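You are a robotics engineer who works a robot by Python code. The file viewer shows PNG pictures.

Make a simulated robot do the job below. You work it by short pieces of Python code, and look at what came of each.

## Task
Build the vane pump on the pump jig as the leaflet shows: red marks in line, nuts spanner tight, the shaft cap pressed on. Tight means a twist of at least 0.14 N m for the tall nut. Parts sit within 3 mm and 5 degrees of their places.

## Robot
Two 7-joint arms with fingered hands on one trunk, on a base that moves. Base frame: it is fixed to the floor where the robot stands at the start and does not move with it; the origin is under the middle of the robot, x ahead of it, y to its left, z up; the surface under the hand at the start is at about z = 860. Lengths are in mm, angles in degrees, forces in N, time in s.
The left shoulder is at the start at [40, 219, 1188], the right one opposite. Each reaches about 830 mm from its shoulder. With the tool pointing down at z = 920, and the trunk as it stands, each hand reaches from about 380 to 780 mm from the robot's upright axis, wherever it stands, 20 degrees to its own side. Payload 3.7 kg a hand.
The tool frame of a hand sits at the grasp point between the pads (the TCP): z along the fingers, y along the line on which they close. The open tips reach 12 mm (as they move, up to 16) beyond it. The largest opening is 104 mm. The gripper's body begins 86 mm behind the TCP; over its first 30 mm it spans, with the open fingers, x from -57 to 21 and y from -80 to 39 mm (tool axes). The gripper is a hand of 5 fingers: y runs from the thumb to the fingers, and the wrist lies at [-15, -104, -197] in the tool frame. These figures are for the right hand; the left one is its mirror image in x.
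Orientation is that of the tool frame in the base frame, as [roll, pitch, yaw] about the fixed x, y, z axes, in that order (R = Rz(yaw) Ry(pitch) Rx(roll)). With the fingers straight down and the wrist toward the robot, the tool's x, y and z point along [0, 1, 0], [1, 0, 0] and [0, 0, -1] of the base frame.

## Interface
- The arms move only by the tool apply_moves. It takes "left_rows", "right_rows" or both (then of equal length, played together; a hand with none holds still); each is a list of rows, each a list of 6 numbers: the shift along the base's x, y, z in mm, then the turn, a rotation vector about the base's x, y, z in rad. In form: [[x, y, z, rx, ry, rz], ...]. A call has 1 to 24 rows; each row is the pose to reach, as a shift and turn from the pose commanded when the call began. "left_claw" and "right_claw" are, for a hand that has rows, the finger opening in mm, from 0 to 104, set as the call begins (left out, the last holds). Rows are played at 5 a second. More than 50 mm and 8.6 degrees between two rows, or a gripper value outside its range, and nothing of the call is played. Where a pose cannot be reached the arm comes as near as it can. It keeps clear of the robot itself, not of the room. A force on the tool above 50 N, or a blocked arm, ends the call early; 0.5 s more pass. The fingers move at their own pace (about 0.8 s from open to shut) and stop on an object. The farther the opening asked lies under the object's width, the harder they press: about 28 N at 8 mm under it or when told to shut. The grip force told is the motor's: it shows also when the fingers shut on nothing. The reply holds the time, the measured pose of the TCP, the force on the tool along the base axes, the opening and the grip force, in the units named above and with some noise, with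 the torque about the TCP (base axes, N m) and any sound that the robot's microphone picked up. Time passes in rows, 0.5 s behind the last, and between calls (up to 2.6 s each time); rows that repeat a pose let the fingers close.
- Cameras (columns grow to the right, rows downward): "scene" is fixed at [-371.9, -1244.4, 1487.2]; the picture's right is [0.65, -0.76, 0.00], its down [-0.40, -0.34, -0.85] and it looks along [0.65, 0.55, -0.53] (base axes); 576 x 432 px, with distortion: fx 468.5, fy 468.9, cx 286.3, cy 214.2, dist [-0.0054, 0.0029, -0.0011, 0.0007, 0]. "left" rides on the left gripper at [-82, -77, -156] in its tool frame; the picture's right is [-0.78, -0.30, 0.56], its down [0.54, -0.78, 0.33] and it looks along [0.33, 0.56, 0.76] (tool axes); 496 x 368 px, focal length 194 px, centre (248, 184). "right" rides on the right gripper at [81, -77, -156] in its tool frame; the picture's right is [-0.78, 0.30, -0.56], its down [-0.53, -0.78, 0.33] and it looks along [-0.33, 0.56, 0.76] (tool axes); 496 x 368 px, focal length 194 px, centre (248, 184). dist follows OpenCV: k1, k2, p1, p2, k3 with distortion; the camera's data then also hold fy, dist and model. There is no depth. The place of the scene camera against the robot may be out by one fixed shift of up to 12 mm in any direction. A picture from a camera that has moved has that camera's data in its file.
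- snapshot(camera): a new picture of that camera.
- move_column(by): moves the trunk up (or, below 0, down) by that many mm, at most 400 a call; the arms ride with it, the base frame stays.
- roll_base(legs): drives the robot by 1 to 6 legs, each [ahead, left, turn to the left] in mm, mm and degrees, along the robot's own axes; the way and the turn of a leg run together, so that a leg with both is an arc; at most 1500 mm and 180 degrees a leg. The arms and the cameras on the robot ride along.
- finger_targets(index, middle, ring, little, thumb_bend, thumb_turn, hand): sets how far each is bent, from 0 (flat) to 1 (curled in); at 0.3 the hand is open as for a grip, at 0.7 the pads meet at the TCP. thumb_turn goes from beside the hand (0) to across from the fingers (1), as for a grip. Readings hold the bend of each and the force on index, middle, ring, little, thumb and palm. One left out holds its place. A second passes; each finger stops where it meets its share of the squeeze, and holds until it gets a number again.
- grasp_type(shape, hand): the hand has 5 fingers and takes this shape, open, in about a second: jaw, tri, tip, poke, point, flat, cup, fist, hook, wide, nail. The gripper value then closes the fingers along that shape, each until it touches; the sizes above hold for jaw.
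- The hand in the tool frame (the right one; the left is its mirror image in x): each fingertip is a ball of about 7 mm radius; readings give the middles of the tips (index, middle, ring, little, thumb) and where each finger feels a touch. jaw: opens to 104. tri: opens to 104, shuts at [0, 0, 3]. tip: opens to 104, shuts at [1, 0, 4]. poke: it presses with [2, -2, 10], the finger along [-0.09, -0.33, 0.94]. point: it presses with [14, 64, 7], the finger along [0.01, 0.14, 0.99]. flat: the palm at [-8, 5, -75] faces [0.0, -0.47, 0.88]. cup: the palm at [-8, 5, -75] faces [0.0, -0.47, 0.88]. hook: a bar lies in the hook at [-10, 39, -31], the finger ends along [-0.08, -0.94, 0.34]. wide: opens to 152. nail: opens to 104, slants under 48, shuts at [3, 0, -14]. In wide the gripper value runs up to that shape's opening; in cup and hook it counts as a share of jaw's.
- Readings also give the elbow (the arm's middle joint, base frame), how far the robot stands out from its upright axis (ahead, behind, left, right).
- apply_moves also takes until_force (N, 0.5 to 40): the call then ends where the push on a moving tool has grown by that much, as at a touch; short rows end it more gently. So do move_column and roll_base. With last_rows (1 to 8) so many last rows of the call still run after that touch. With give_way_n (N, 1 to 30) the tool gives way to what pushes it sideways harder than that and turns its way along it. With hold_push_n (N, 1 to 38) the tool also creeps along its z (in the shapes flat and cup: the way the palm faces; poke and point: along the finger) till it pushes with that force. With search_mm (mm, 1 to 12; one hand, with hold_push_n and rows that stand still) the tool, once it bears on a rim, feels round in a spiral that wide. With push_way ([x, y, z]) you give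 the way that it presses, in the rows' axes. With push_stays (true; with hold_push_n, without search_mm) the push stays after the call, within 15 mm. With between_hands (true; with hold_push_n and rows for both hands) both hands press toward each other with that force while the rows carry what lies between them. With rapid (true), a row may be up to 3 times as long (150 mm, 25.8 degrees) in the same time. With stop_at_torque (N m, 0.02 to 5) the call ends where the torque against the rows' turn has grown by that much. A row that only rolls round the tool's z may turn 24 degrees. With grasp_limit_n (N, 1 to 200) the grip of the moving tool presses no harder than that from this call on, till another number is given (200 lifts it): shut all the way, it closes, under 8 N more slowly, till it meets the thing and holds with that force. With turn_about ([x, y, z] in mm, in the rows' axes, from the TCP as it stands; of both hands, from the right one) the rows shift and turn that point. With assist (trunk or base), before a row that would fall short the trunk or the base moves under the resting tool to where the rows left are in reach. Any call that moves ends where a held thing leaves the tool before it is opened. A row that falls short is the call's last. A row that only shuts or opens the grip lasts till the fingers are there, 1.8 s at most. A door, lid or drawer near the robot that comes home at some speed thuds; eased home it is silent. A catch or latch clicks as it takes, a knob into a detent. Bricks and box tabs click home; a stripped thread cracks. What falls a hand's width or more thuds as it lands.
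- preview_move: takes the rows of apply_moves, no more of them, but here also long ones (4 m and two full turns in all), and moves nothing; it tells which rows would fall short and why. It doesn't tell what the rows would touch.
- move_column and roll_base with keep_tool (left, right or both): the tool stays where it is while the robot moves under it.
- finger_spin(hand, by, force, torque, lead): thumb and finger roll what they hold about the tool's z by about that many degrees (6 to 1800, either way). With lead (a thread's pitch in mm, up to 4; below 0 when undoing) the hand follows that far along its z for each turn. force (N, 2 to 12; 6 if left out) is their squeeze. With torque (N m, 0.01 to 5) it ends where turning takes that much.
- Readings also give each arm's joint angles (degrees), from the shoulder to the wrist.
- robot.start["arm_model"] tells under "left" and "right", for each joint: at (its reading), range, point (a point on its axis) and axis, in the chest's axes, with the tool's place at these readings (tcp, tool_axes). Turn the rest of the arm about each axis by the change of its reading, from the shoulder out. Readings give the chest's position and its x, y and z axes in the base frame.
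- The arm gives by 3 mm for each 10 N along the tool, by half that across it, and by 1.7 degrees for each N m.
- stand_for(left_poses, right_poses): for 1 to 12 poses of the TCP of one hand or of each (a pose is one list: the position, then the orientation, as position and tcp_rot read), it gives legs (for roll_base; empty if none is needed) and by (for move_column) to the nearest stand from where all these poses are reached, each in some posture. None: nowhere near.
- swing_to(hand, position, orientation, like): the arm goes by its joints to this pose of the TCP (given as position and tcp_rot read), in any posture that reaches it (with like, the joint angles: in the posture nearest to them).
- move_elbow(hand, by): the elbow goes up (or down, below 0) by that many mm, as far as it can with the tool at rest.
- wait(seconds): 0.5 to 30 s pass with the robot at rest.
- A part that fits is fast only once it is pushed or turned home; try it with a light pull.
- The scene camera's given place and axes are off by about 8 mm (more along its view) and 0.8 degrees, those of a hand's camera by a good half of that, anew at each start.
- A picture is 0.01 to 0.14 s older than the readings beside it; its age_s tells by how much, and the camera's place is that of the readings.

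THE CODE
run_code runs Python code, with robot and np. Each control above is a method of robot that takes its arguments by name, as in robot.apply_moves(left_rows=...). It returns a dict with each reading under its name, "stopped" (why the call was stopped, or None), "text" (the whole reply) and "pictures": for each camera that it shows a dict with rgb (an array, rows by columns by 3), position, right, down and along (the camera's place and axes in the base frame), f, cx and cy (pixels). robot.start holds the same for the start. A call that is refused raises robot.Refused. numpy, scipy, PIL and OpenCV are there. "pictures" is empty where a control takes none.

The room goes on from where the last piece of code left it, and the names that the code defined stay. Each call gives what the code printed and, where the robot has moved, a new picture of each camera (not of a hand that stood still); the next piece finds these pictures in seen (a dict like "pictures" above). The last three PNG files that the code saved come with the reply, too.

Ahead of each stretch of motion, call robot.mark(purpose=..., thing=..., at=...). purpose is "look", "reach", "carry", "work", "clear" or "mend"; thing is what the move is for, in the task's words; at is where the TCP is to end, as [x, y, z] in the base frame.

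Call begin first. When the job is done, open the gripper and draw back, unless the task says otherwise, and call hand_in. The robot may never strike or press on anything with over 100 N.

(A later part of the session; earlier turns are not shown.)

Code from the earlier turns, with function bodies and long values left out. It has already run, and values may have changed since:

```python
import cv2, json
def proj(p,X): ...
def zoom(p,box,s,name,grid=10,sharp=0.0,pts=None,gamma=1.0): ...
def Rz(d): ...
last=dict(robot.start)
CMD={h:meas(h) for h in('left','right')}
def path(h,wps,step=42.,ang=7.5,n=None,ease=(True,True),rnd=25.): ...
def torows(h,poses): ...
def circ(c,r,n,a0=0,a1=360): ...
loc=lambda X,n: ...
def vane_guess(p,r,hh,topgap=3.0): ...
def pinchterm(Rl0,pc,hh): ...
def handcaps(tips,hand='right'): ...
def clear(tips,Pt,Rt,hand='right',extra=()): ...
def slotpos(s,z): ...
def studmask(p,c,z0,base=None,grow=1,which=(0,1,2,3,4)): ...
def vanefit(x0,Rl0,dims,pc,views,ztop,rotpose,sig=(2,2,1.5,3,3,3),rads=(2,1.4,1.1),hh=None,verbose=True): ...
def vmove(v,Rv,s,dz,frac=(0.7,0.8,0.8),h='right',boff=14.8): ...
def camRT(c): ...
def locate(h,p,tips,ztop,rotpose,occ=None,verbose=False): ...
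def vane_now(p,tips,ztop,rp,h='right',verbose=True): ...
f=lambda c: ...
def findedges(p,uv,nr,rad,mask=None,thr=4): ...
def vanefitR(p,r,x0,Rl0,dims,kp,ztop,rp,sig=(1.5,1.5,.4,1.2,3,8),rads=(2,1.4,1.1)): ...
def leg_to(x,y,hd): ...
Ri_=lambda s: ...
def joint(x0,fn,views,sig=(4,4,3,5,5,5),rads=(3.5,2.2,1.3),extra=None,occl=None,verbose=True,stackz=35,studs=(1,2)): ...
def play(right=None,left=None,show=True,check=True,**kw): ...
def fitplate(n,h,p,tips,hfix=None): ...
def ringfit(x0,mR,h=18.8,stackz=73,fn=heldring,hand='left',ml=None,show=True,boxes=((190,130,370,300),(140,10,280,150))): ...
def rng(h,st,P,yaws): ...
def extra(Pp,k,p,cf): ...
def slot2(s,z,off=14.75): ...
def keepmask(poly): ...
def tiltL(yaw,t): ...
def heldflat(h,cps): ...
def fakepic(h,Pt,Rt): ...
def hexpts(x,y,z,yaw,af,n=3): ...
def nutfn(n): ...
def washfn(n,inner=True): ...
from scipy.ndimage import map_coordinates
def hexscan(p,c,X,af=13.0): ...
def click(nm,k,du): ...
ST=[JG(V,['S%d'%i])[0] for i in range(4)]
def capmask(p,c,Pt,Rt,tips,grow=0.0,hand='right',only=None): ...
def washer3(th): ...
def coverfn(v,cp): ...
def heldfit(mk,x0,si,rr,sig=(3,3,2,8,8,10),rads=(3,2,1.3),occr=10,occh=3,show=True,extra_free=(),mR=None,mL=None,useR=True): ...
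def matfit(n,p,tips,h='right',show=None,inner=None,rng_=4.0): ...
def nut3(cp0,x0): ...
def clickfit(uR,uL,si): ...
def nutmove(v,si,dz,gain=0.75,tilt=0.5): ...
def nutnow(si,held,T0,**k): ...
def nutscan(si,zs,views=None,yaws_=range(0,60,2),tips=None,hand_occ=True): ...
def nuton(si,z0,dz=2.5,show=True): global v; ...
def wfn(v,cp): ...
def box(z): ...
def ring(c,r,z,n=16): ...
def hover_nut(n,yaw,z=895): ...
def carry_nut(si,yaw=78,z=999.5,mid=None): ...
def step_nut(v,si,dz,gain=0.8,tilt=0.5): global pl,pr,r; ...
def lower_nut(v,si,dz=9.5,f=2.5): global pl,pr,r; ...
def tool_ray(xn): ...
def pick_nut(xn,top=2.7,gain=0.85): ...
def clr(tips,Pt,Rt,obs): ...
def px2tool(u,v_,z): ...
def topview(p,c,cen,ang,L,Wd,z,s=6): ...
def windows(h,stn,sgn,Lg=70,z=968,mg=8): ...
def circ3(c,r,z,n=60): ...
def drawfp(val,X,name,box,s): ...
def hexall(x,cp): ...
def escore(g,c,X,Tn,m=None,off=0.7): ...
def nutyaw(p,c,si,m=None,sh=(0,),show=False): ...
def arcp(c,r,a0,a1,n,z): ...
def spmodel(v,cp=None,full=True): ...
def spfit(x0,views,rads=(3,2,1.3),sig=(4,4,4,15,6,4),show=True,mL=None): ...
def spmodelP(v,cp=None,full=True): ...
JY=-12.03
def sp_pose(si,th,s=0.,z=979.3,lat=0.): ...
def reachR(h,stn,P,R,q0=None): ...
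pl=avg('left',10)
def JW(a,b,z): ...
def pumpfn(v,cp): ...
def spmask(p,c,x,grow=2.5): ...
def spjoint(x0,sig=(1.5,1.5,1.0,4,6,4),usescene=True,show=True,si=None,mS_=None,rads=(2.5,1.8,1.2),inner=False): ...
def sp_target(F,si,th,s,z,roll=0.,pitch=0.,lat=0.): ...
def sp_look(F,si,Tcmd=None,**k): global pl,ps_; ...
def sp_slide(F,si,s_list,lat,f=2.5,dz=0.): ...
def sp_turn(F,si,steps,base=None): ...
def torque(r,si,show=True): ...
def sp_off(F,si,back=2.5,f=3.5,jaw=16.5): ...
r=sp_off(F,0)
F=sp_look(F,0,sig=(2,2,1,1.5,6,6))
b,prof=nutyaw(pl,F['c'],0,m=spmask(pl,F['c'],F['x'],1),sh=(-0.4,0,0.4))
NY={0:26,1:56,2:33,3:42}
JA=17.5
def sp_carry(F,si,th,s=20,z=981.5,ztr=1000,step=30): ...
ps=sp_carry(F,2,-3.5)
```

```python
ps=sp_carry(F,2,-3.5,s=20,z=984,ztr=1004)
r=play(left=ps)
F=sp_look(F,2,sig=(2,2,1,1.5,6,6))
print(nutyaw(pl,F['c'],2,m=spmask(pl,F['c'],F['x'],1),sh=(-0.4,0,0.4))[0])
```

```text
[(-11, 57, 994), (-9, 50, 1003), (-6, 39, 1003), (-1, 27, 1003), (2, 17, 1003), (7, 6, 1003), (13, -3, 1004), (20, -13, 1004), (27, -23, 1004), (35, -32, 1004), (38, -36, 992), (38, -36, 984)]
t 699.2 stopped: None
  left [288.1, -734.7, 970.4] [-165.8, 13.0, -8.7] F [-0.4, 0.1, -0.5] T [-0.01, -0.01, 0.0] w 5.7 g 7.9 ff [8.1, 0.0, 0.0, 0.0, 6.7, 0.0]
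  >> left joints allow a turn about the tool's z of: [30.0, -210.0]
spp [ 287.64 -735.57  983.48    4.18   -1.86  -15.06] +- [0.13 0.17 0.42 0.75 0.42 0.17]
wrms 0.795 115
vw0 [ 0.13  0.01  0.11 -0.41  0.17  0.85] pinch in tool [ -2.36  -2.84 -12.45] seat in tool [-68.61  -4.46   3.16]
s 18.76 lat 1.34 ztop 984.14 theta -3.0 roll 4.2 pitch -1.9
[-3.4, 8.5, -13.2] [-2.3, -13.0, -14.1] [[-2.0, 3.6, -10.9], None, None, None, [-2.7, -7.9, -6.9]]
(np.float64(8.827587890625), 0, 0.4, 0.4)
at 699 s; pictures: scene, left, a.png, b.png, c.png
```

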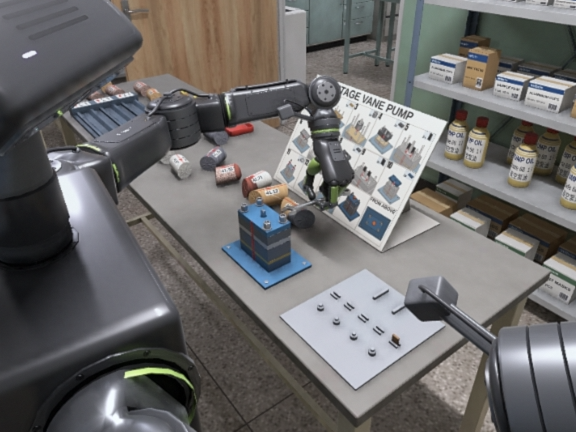

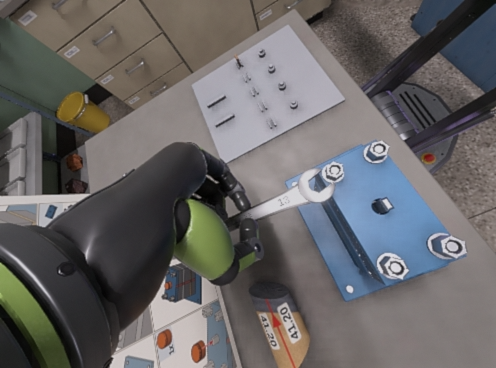

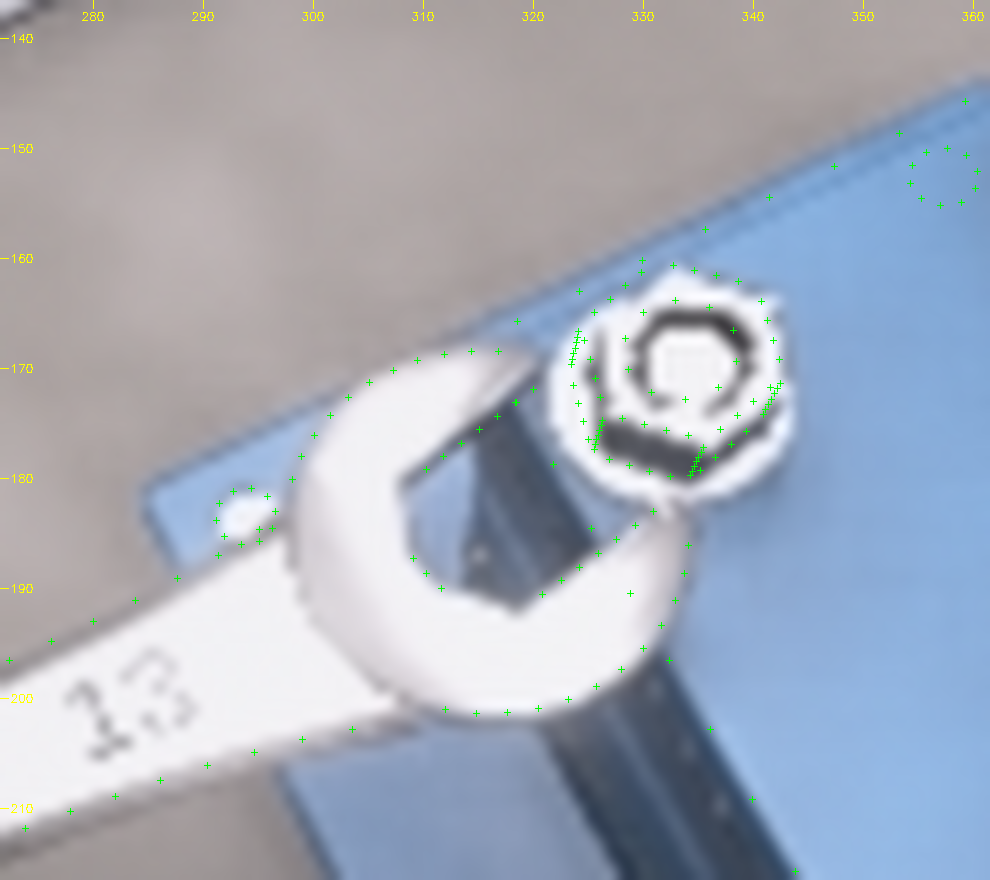

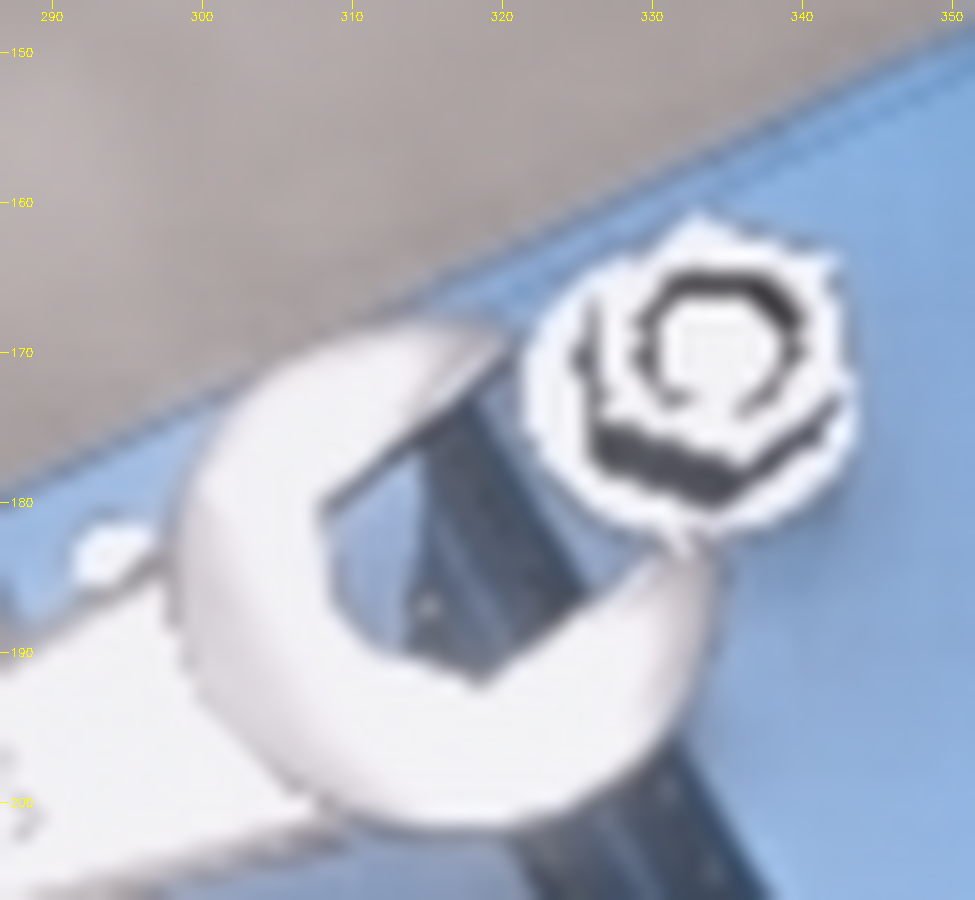

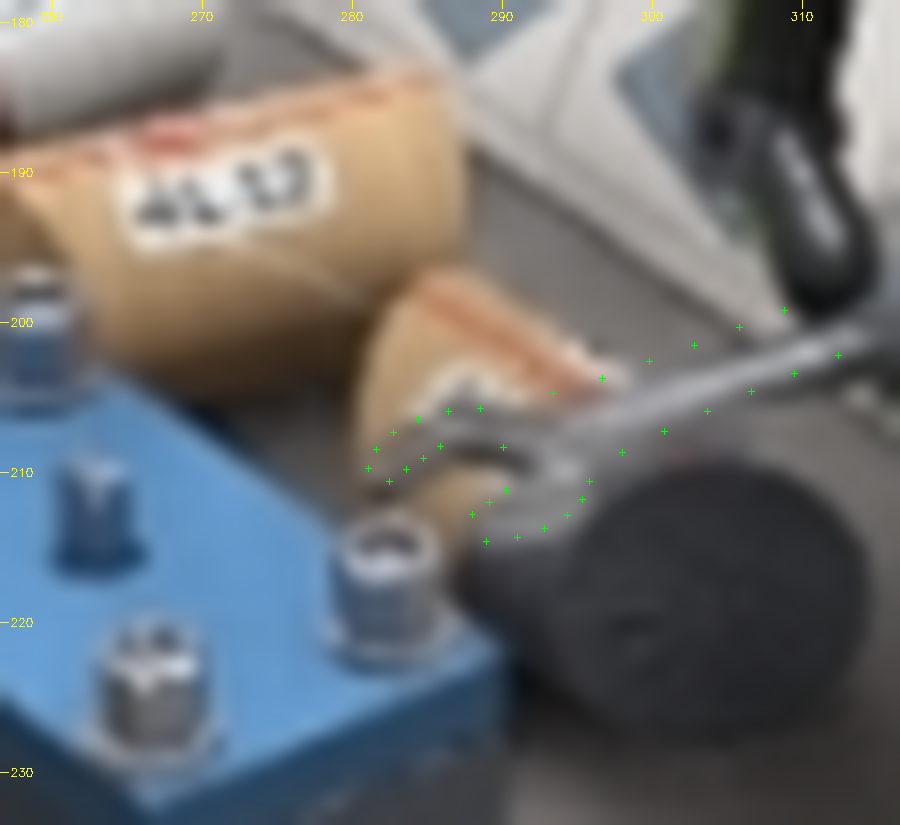

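```python
def localfix(F,si):
    g=cv2.GaussianBlur(pl['rgbf'].mean(2).astype(np.float32),(0,0),0.5); c=F['c']; best=[]
    for dx in np.arange(-2,2.01,0.1):
        for dy in np.arange(-2,2.01,0.1):
            uv=proj(c,circ((ST[si][0]+dx,ST[si][1]+dy,980.3),3.75,24)[0]); best.append((np.sqrt(map_coordinates(g,uv[:,::-1].T,order=1)).mean(),dx,dy))
    _,dx,dy=min(best); d=np.array([dx,dy,0]); print('bore offset',np.round(d[:2],2),'px',proj(c,(np.r_[ST[si][:2],981]+d)[None])[0])
    G_=dict(F); G_['x']=F['x']-np.r_[d,0,0,0]; G_['seat']=F['seat']-d; G_['Tc']=(F['Tc'][0]-d,F['Tc'][1]); G_['c']=dict(c,position=c['position']-d); CMD['left']=G_['Tc']
    a=np.radians(G_['x'][5]+JA); e=G_['seat']-ST[si]; print('s %.2f lat %.2f ztop %.2f theta %.1f'%(e[0]*np.cos(a)+e[1]*np.sin(a),-e[0]*np.sin(a)+e[1]*np.cos(a),G_['seat'][2],G_['x'][5]-JY))
    return G_
def sp_look2(F,si,**k):
    # the pinch point is known by touch: keep its depth from drifting
    Pc,Rc=F['Tc']; x=F['x'].copy(); t=Rc.T@(x[:3]-Pc); cpos=np.array([-82,-77,-156.]); t2=cpos+(t-cpos)*(-9.3+156)/(t[2]+156); x[:3]=Pc+Rc@t2
    G_=dict(F,x=x); G_=sp_look(G_,si,**{**dict(sig=(1.5,1.5,0.6,1.5,6,6)),**k}); return localfix(G_,si)
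F['x'][3]=0
F=sp_look2(F,2,show=False)
print(nutyaw(pl,F['c'],2,m=spmask(pl,F['c'],F['x'],1),sh=(0,)))
```

```text
spp [ 287.17 -736.19  979.02   -1.52   -1.21  -15.26] +- [0.13 0.17 0.36 0.78 0.37 0.17]
wrms 0.719 113
vw0 [ 0.08  0.01  0.04 -0.48  0.22  0.89] pinch in tool [-1.84 -0.93 -8.38] seat in tool [-68.25  -3.29   6.46]
s 18.40 lat 1.20 ztop 980.63 theta -3.2 roll -1.5 pitch -1.2
[-3.4, 8.5, -13.2] [-2.3, -13.0, -14.1] [[-2.0, 3.6, -10.9], None, None, None, [-2.7, -7.9, -6.9]]
bore offset [-0.1  1.1] px [334.53 169.03]
s 18.46 lat 0.10 ztop 980.63 theta -3.2
((np.float64(9.153921026932565), 36, 0, 0), [np.float64(8.2), np.float64(8.2), np.float64(8.1), np.float64(7.9), np.float64(8.1), np.float64(8.2), np.float64(8.2), np.float64(8.3), np.float64(8.6), np.float64(8.8), np.float64(8.9), np.float64(8.9), np.float64(8.9), np.float64(8.9), np.float64(8.9), np.float64(8.9), np.float64(9.1), np.float64(9.1), np.float64(9.2), np.float64(8.9), np.float64(8.7), np.float64(8.5), np.float64(8.4), np.float64(8.2), np.float64(8.2), np.float64(8.1), np.float64(7.9), np.float64(7.8), np.float64(8.2), np.float64(8.3)])
at 699 s; pictures: none, as the robot has not moved
```

```python
NY[2]=33
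P,R=sp_target(F,2,-4.2,16,F['seat'][2]-3.3,roll=F['x'][3],pitch=F['x'][4],lat=0)
r=play(left=path('left',[(P,R)],n=2),check=False)
F=sp_look2(F,2)
```

```text
t 699.8 stopped: None
  left [287.0, -736.2, 968.4] [-165.7, 13.3, -9.5] F [0.7, -0.2, -0.5] T [0.03, 0.0, 0.02] w 5.7 g 8.1 ff [8.1, 0.0, 0.1, 0.1, 6.6, 0.0]
  >> left joints allow a turn about the tool's z of: [30.0, -210.0]
spp [ 285.47 -738.55  976.65   -1.75   -0.77  -16.08] +- [0.14 0.17 0.34 0.77 0.37 0.17]
wrms 0.728 117
vw0 [ 0.01  0.1  -0.   -0.01 -1.07  0.99] pinch in tool [-2.06 -1.59 -9.75] seat in tool [-68.53  -4.02   4.81]
s 16.91 lat 0.11 ztop 978.79 theta -4.0 roll -1.7 pitch -0.8
[-3.4, 8.5, -13.2] [-2.3, -13.0, -14.1] [[-1.9, 4.2, -11.5], None, None, None, [-2.8, -8.0, -7.7]]
bore offset [-0.1  0.1] px [333.83 169.28]
s 17.01 lat 0.01 ztop 978.79 theta -4.0
at 700 s; pictures: scene, a.png, b.png, c.png
```

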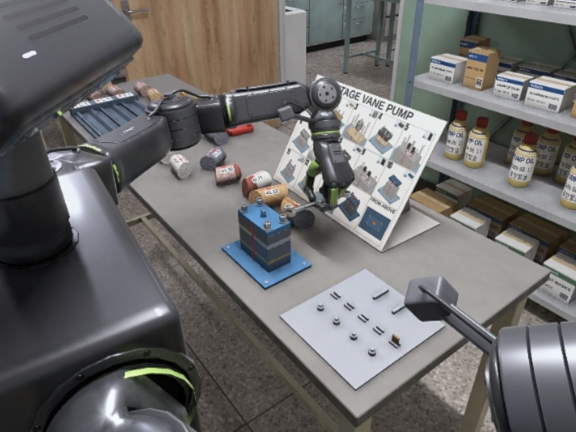

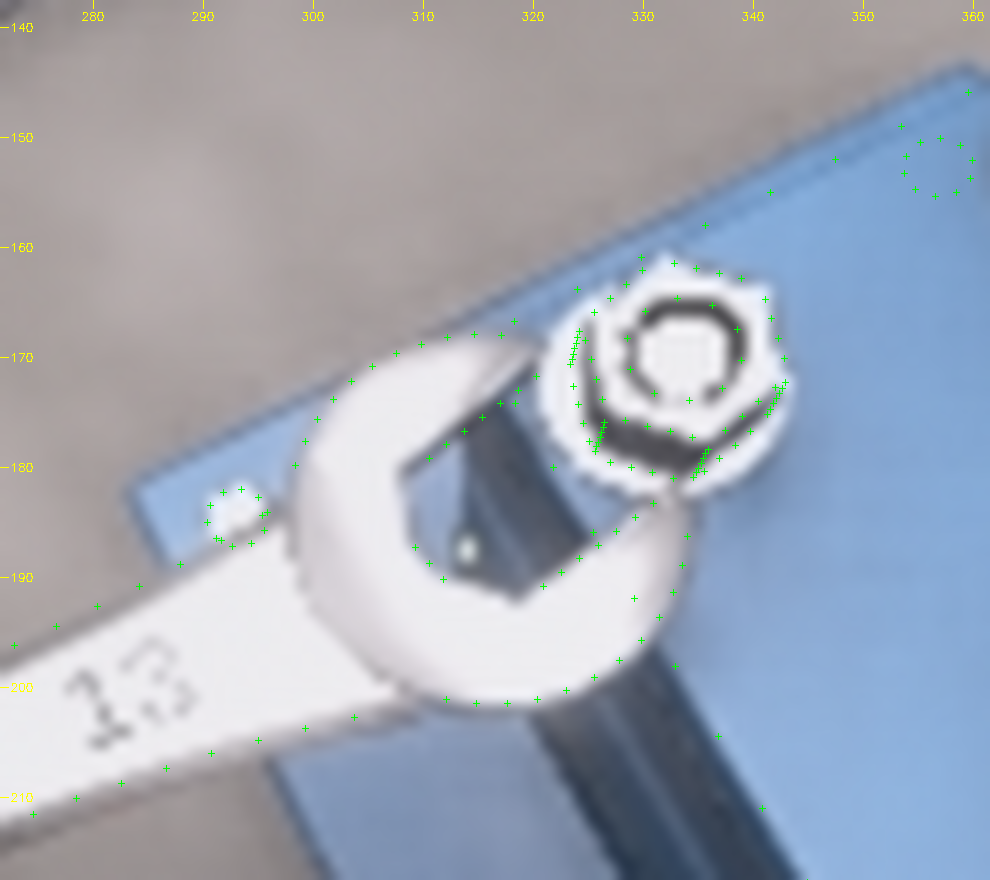

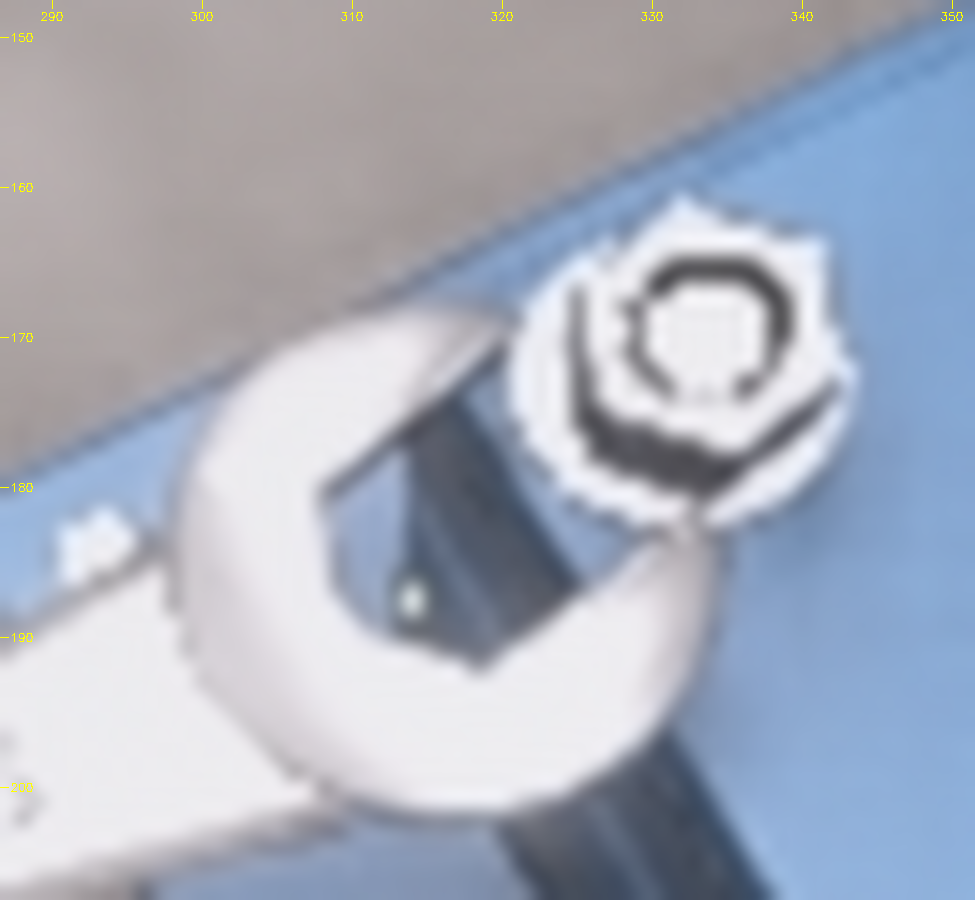

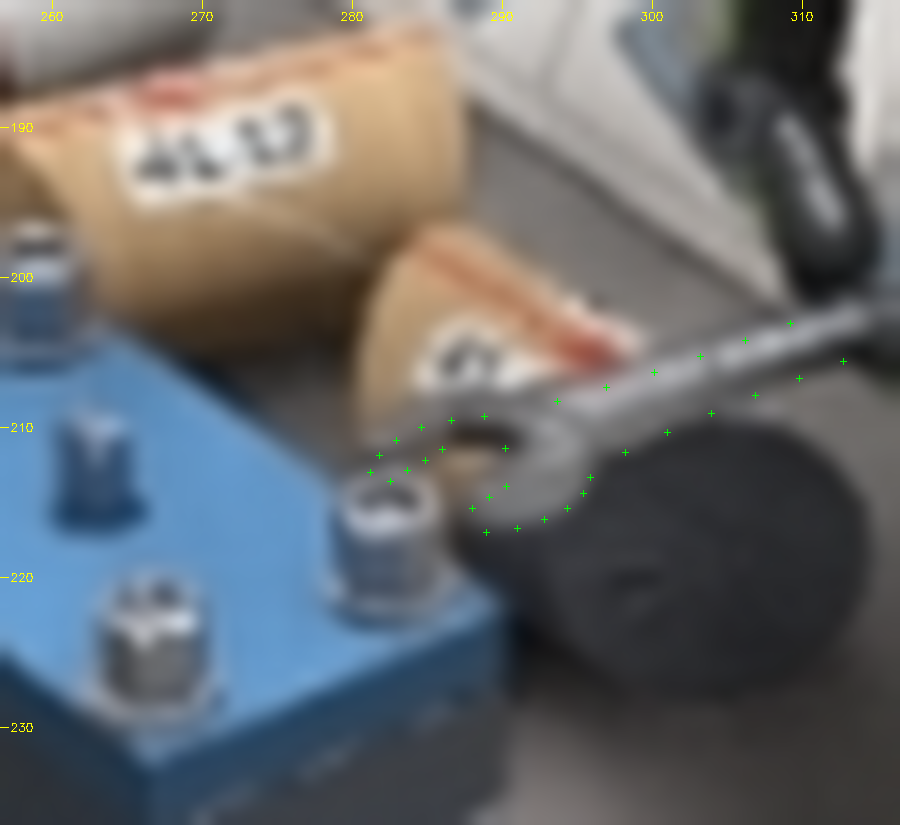

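```python
robot.mark(purpose='work',thing='tall nut (with the spanner)',at=[float(k) for k in sp_target(F,2,-25,3,979)[0]])
r=sp_slide(F,2,[15.5,13.5,11,8,5,3,2.5],0.0,f=3,dz=-0.3)
F=sp_look2(F,2,inner=True)
```

```text
t 701.4 stopped: None
  left [272.2, -737.1, 966.3] [-165.7, 13.3, -9.5] F [0.4, -0.1, -0.3] T [0.0, -0.01, -0.04] w 5.6 g 7.6 ff [9.2, 0.1, 0.1, 0.0, 7.4, 0.1]
  >> left joints allow a turn about the tool's z of: [40.0, -210.0]
spp [ 271.19 -737.85  974.13   -2.9    -1.07  -16.64] +- [0.15 0.18 0.36 0.8  0.41 0.18]
wrms 0.77 109
vw0 [ 0.17 -0.02  0.16  1.2   0.62  1.17] pinch in tool [-1.97 -0.92 -8.8 ] seat in tool [-68.35  -3.91   6.05]
s 2.82 lat 1.87 ztop 975.94 theta -4.6 roll -2.9 pitch -1.1
[-3.1, 7.6, -14.0] [-2.3, -13.0, -14.1] [[-1.9, 3.7, -10.6], None, None, None, [-3.9, -7.6, -7.1]]
bore offset [0.1 2. ] px [320.73 180.16]
s 2.69 lat -0.13 ztop 975.94 theta -4.6
at 701 s; pictures: scene, left, a.png, b.png, c.png
```

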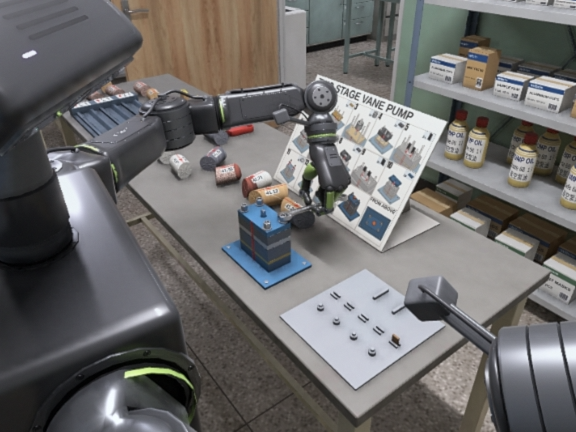

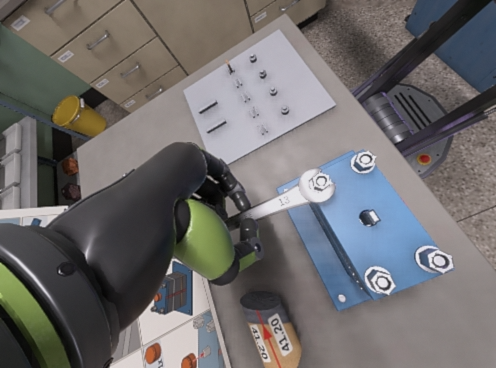

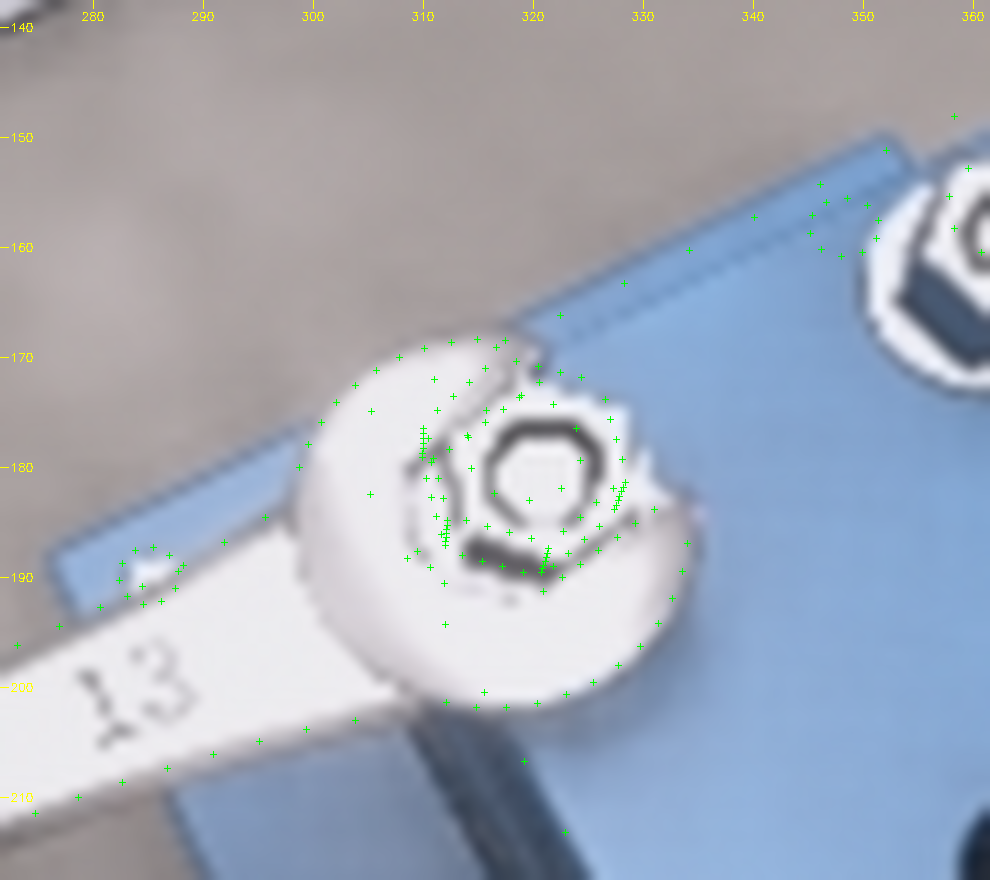

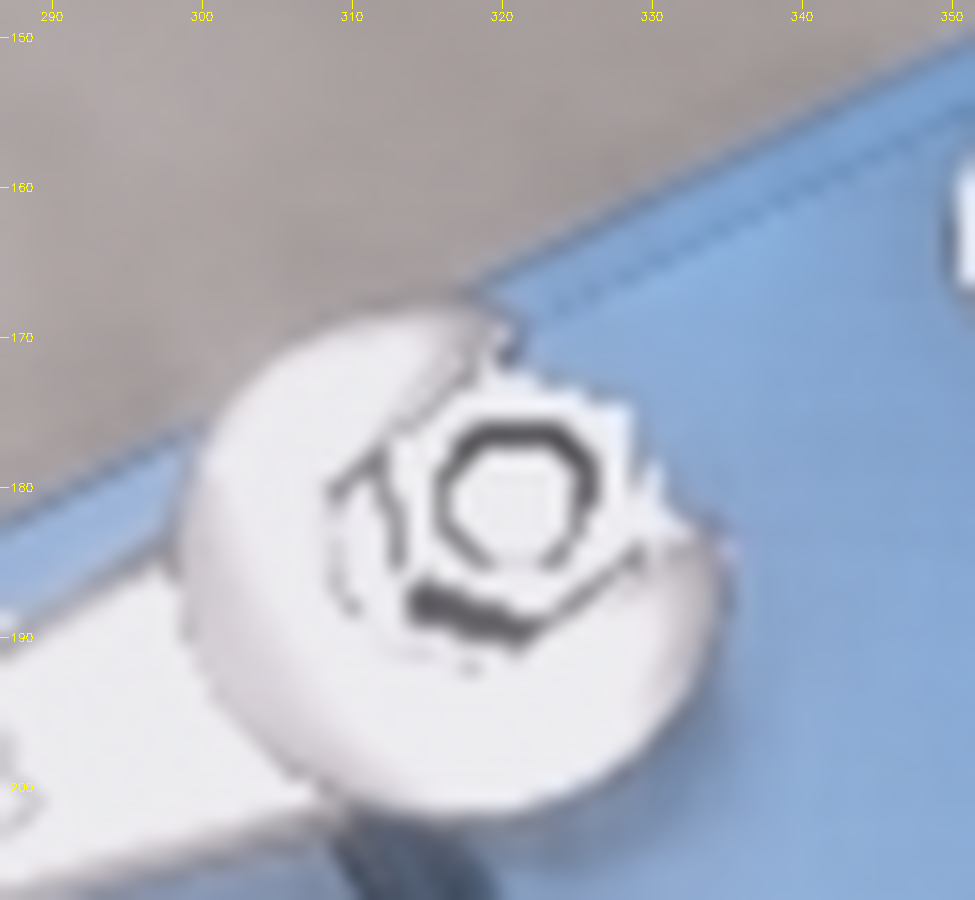

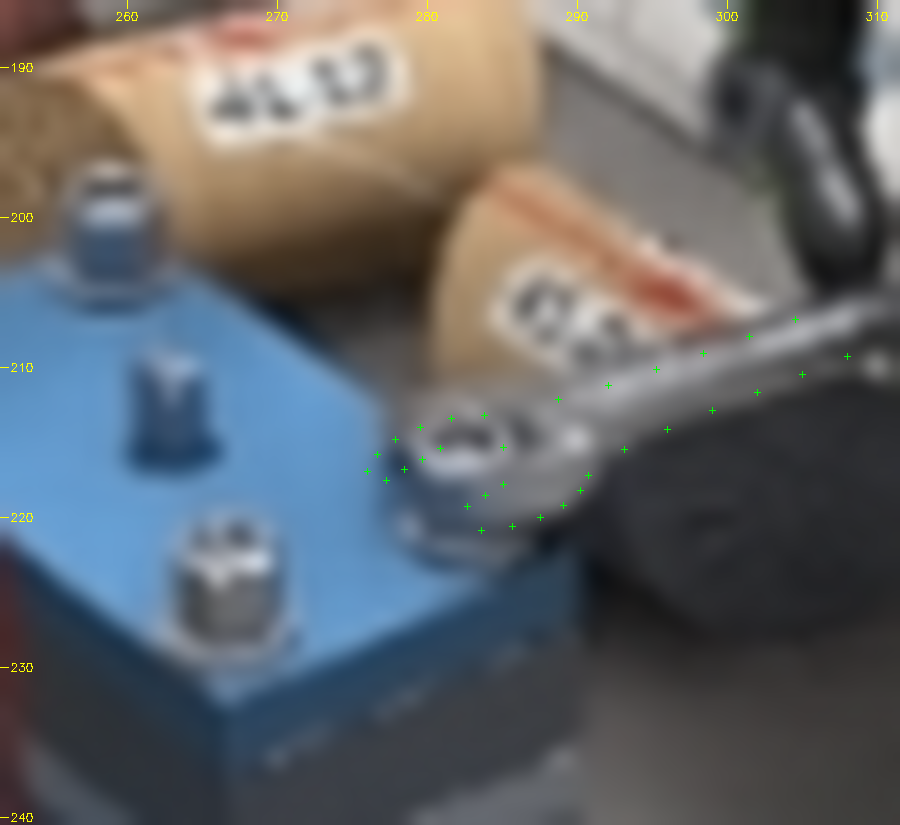

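```python
def stroke(F,si,deg,f=4.5,ds=0.,nh=4,rate=3.0):
    n=max(int(np.ceil(deg/rate)),2); a=np.linspace(0,deg,n+1)[1:]
    ps=sp_turn(F,si,[(-k,ds*min(1,2*k/deg),0) for k in a]+[(-deg,ds,0)]*nh)
    r=play(left=ps,check=False,until_force=f); torque(r,si); return r
r=stroke(F,2,16,ds=-0.5)
F=sp_look2(F,2,inner=True,show=False); u=proj(F['c'],F['seat'][None])[0]; zoom(pl,(u[0]-30,u[1]-35,u[0]+35,u[1]+25),13,'b.png')
```

```text
t 703.6 stopped: None
  left [264.0, -755.9, 965.7] [-165.9, 13.1, -25.9] F [0.4, -0.3, -0.3] T [0.0, 0.02, -0.05] w 5.6 g 8.0 ff [9.5, 0.0, 0.0, 0.1, 7.7, 0.0]
  >> left joints allow a turn about the tool's z of: [40.0, -230.0]
F [ 0.68  0.74 -0.53] radial 0.24 tang 0.98  M from force 0.068  Tz -0.050  sum 0.018 fingers 9.5 7.7
spp [ 261.08 -758.99  973.68   -4.35   -0.37  -33.97] +- [0.16 0.19 0.34 0.78 0.37 0.19]
wrms 0.799 105
vw0 [ 0.07  0.14  0.13 -0.65 -1.04  1.08] pinch in tool [-2.17 -0.98 -8.99] seat in tool [-68.55  -5.46   5.5 ]
s 1.13 lat -0.09 ztop 976.37 theta -21.9 roll -4.4 pitch -0.4
[-3.1, 7.6, -14.0] [-2.3, -13.0, -14.1] [[-2.3, 4.4, -10.3], None, None, None, [-5.3, -9.2, -7.3]]
bore offset [-0.3  0.1] px [320.49 182.35]
s 1.45 lat -0.10 ztop 976.37 theta -21.9
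at 704 s; pictures: scene, left, b.png
```

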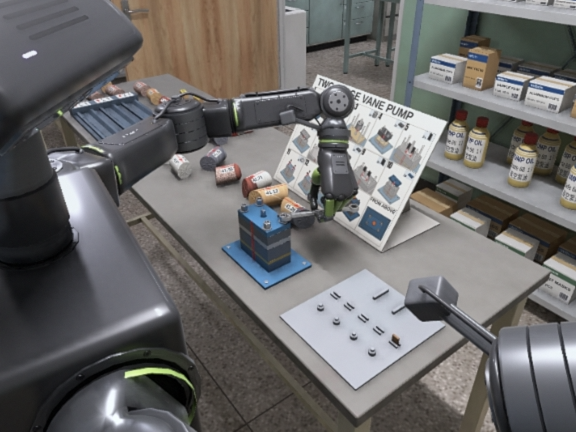

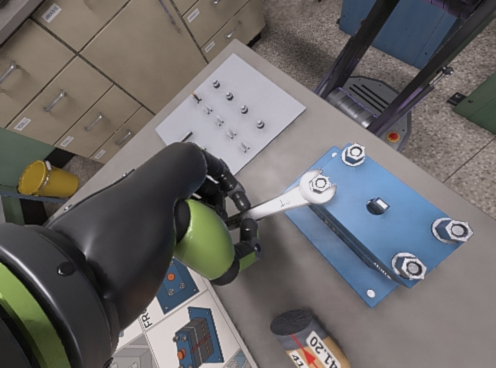

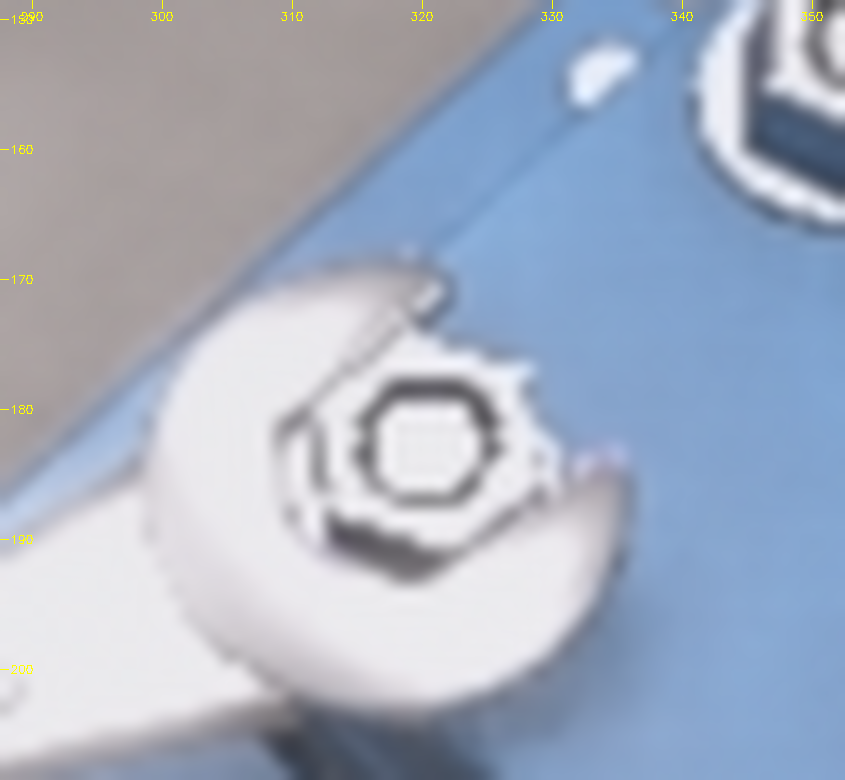

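```python
r=stroke(F,2,14,f=3.4)
F=sp_look2(F,2,inner=True,show=False); u=proj(F['c'],F['seat'][None])[0]; zoom(pl,(u[0]-30,u[1]-35,u[0]+35,u[1]+25),13,'b.png')
```

```text
t 705.6 stopped: None
  left [252.1, -768.6, 966.9] [-165.9, 13.2, -39.6] F [0.1, 0.7, -0.7] T [0.02, 0.05, -0.02] w 5.6 g 7.8 ff [9.4, 0.0, 0.1, 0.0, 8.3, 0.1]
  >> left joints allow a turn about the tool's z of: [80.0, -250.0]
F [ 0.81  0.06 -0.52] radial 0.55 tang 0.60  M from force 0.041  Tz -0.020  sum 0.021 fingers 9.4 8.3
spp [ 250.27 -770.76  974.86   -4.91   -0.39  -47.13] +- [0.16 0.19 0.33 0.78 0.36 0.19]
wrms 0.774 103
vw0 [ 0.13  0.02  0.09  0.68 -1.67  1.09] pinch in tool [-2.38 -1.44 -9.13] seat in tool [-68.85  -5.33   5.11]
s 0.15 lat -0.00 ztop 977.54 theta -35.1 roll -4.9 pitch -0.4
[-3.1, 7.6, -14.0] [-2.3, -13.0, -14.1] [[-2.1, 3.4, -9.9], None, None, None, [-4.0, -9.0, -6.1]]
bore offset [-0.2  0.1] px [319.37 182.96]
s 0.38 lat 0.01 ztop 977.54 theta -35.1
at 706 s; pictures: scene, left, b.png
```

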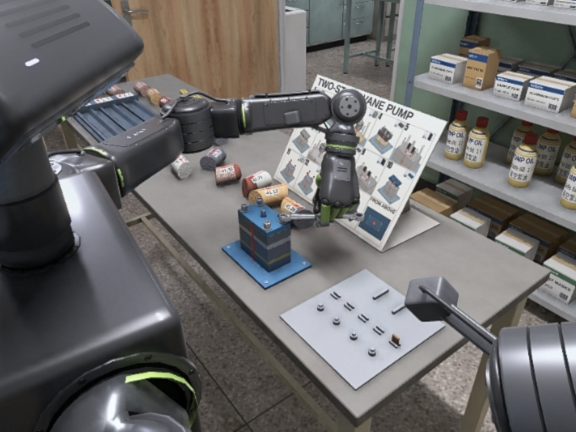

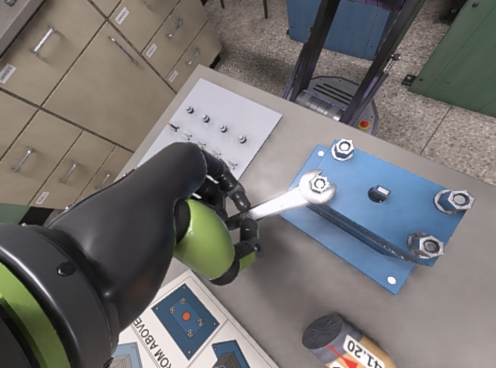

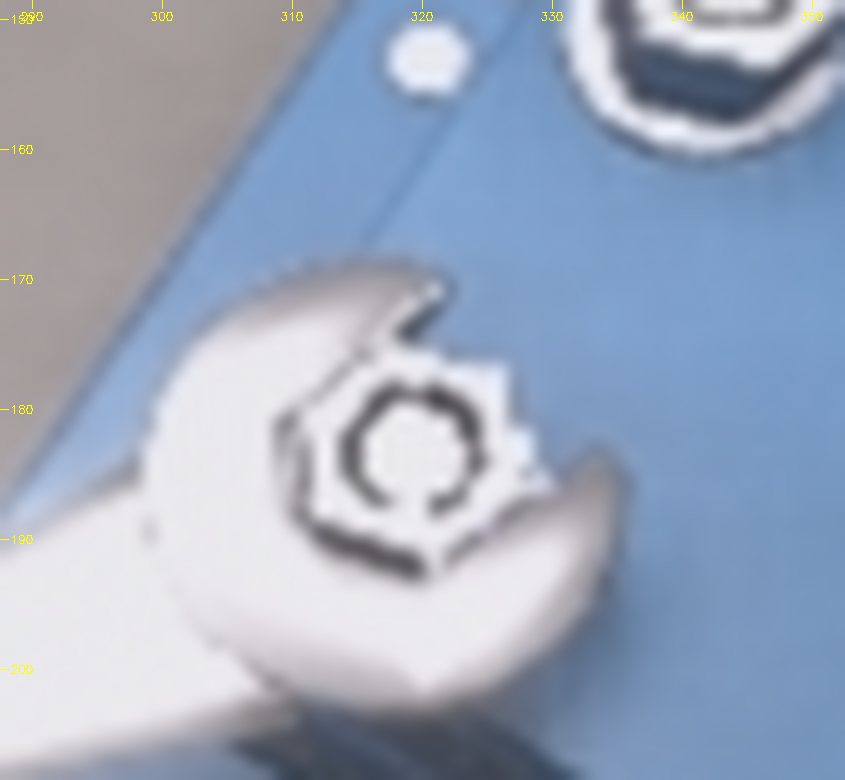

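```python
ps=sp_turn(F,2,[(-k,0,0) for k in np.arange(5,71,5)])
pv=robot.preview_move(left_rows=torows('left',ps)); print(pv['text'][:900])
print(last['left_joint angles'],last['left_elbow'],[j['range'] for j in robot.start['arm_model']['left']['joints']] if 'joints' in robot.start['arm_model']['left'] else robot.start['arm_model']['left'].keys())
```

```text
every row is in reach
left fingertips at the last pose, as now bent (base frame): [[164.0, -777.0, 978.0], [156.0, -799.0, 1020.0], [151.0, -815.0, 1025.0], [147.0, -828.0, 1027.0], [183.0, -788.0, 984.0]]
[88.5, 37.4, -85.1, 65.8, 112.0, -102.4, -78.1] [113.4, -574.2, 1161.6] dict_keys(['at', 'range', 'point', 'axis', 'slides', 'tcp', 'tool_axes'])
at 706 s; pictures: scene
```

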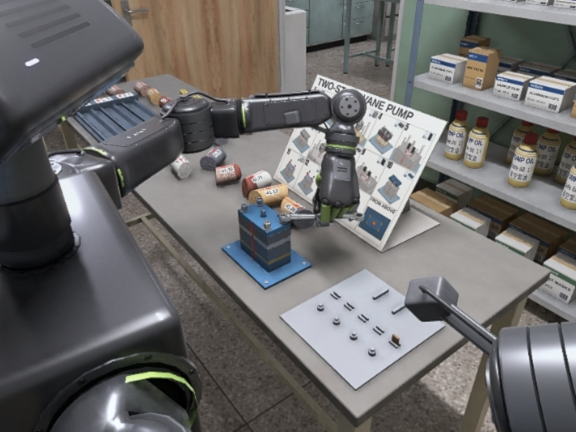

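```python
r=stroke(F,2,68,f=2.3,ds=0.8,nh=3,rate=4)
F=sp_look2(F,2,inner=True,show=False); u=proj(F['c'],F['seat'][None])[0]; zoom(pl,(u[0]-30,u[1]-35,u[0]+35,u[1]+25),13,'b.png')
```

```text
t 708.3 stopped: stopped in row 11 (left hand): the force on the tool changed by as much as was asked; the commanded pose now lies on the row's line, as far along as the tool got
  left [213.4, -789.7, 965.8] [-166.1, 13.3, -76.6] F [0.6, -1.7, -1.0] T [0.02, 0.02, -0.06] w 5.5 g 7.8 ff [8.9, 0.0, 0.0, 0.0, 8.6, 0.0]
  >> left joints allow a turn about the tool's z of: [80.0, -250.0] | stopped in row 11 (left hand): the force on the tool changed by as much as was asked; the commanded pose now lies on the row's line, as far along as the tool got
F [ 0.6 -1.7 -1. ] radial 1.77 tang 0.33  M from force 0.023  Tz -0.060  sum -0.037 fingers 8.9 8.6
spp [ 210.23 -788.81  975.42   -3.58   -1.37  -84.85] +- [0.21 0.21 0.47 0.9  0.45 0.23]
wrms 0.818 91
vw0 [ 0.07  0.01  0.08  0.76 -0.55  1.89] pinch in tool [-3.16 -1.42 -9.58] seat in tool [-69.27  -5.88   6.1 ]
s -0.75 lat 0.03 ztop 976.90 theta -72.8 roll -3.6 pitch -1.4
[-2.7, 9.4, -12.6] [-2.3, -13.0, -14.1] [[-1.7, 4.0, -10.0], None, None, None, [-4.5, -9.0, -7.1]]
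bore offset [-0.1  0.3] px [319.75 183.99]
s -0.43 lat 0.01 ztop 976.90 theta -72.8
at 708 s; pictures: scene, left, b.png
```

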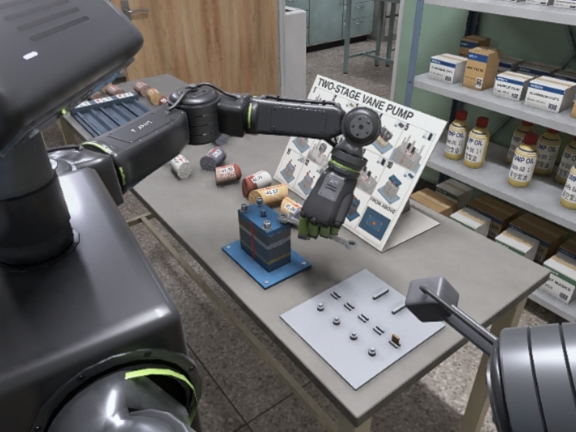

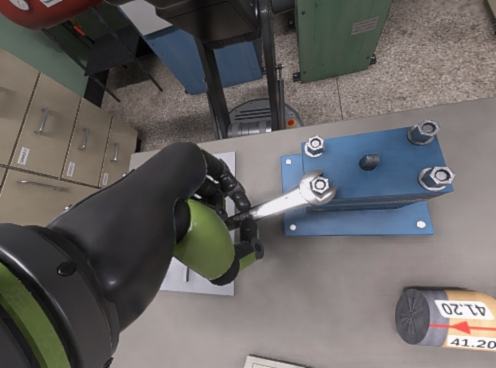

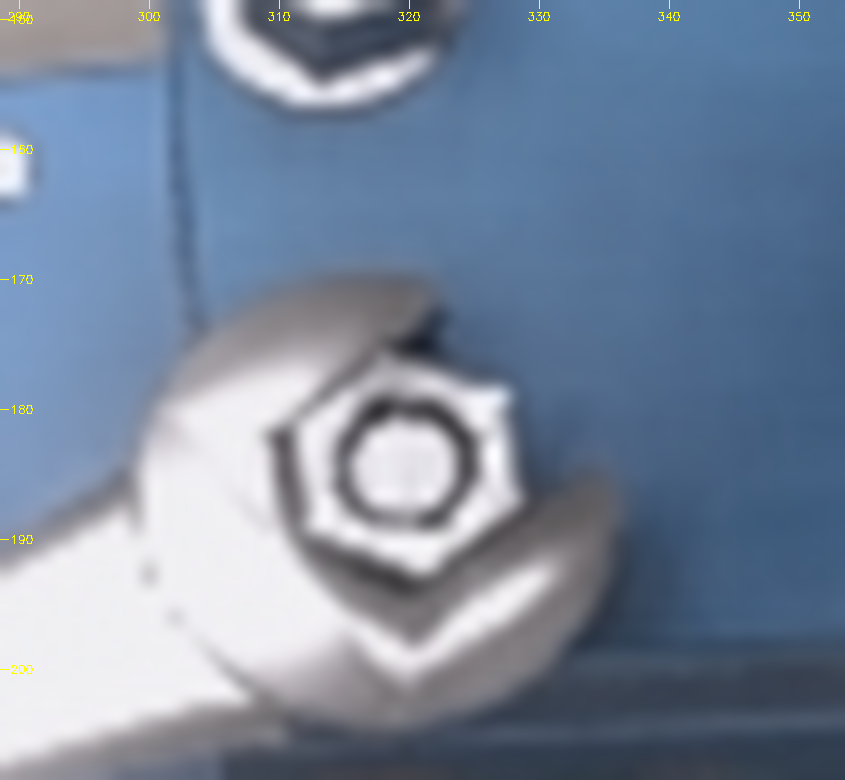

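```python
r=stroke(F,2,14,f=4.2,ds=1.5)
F=sp_look2(F,2,inner=True,show=False); u=proj(F['c'],F['seat'][None])[0]; zoom(pl,(u[0]-30,u[1]-35,u[0]+35,u[1]+25),13,'b.png')
```

```text
t 710.3 stopped: None
  left [197.1, -789.8, 966.1] [-165.9, 13.2, -90.7] F [2.2, 0.3, -1.0] T [-0.02, -0.01, -0.02] w 5.8 g 8.0 ff [9.9, 0.1, 0.1, 0.0, 9.1, 0.0]
  >> left joints allow a turn about the tool's z of: [80.0, -250.0]
F [ 1.68  0.78 -1.02] radial -0.92 tang 1.61  M from force 0.110  Tz -0.020  sum 0.090 fingers 9.9 9.1
spp [ 193.34 -789.66  974.82   -7.61   -0.81  -99.15] +- [0.22 0.19 0.44 0.99 0.45 0.22]
wrms 0.869 87
vw0 [ 0.06  0.08  0.04 -0.19 -1.83  1.4 ] pinch in tool [-2.72 -1.01 -9.4 ] seat in tool [-68.97  -5.98   5.5 ]
s 0.36 lat -0.05 ztop 977.07 theta -87.1 roll -7.6 pitch -0.8
[-2.7, 9.4, -12.6] [-2.3, -13.0, -14.1] [[-1.1, 4.3, -9.9], None, None, None, [-5.5, -8.2, -7.1]]
bore offset [-0.2  0. ] px [319.97 183.37]
s 0.39 lat 0.14 ztop 977.07 theta -87.1
at 710 s; pictures: scene, left, b.png
```

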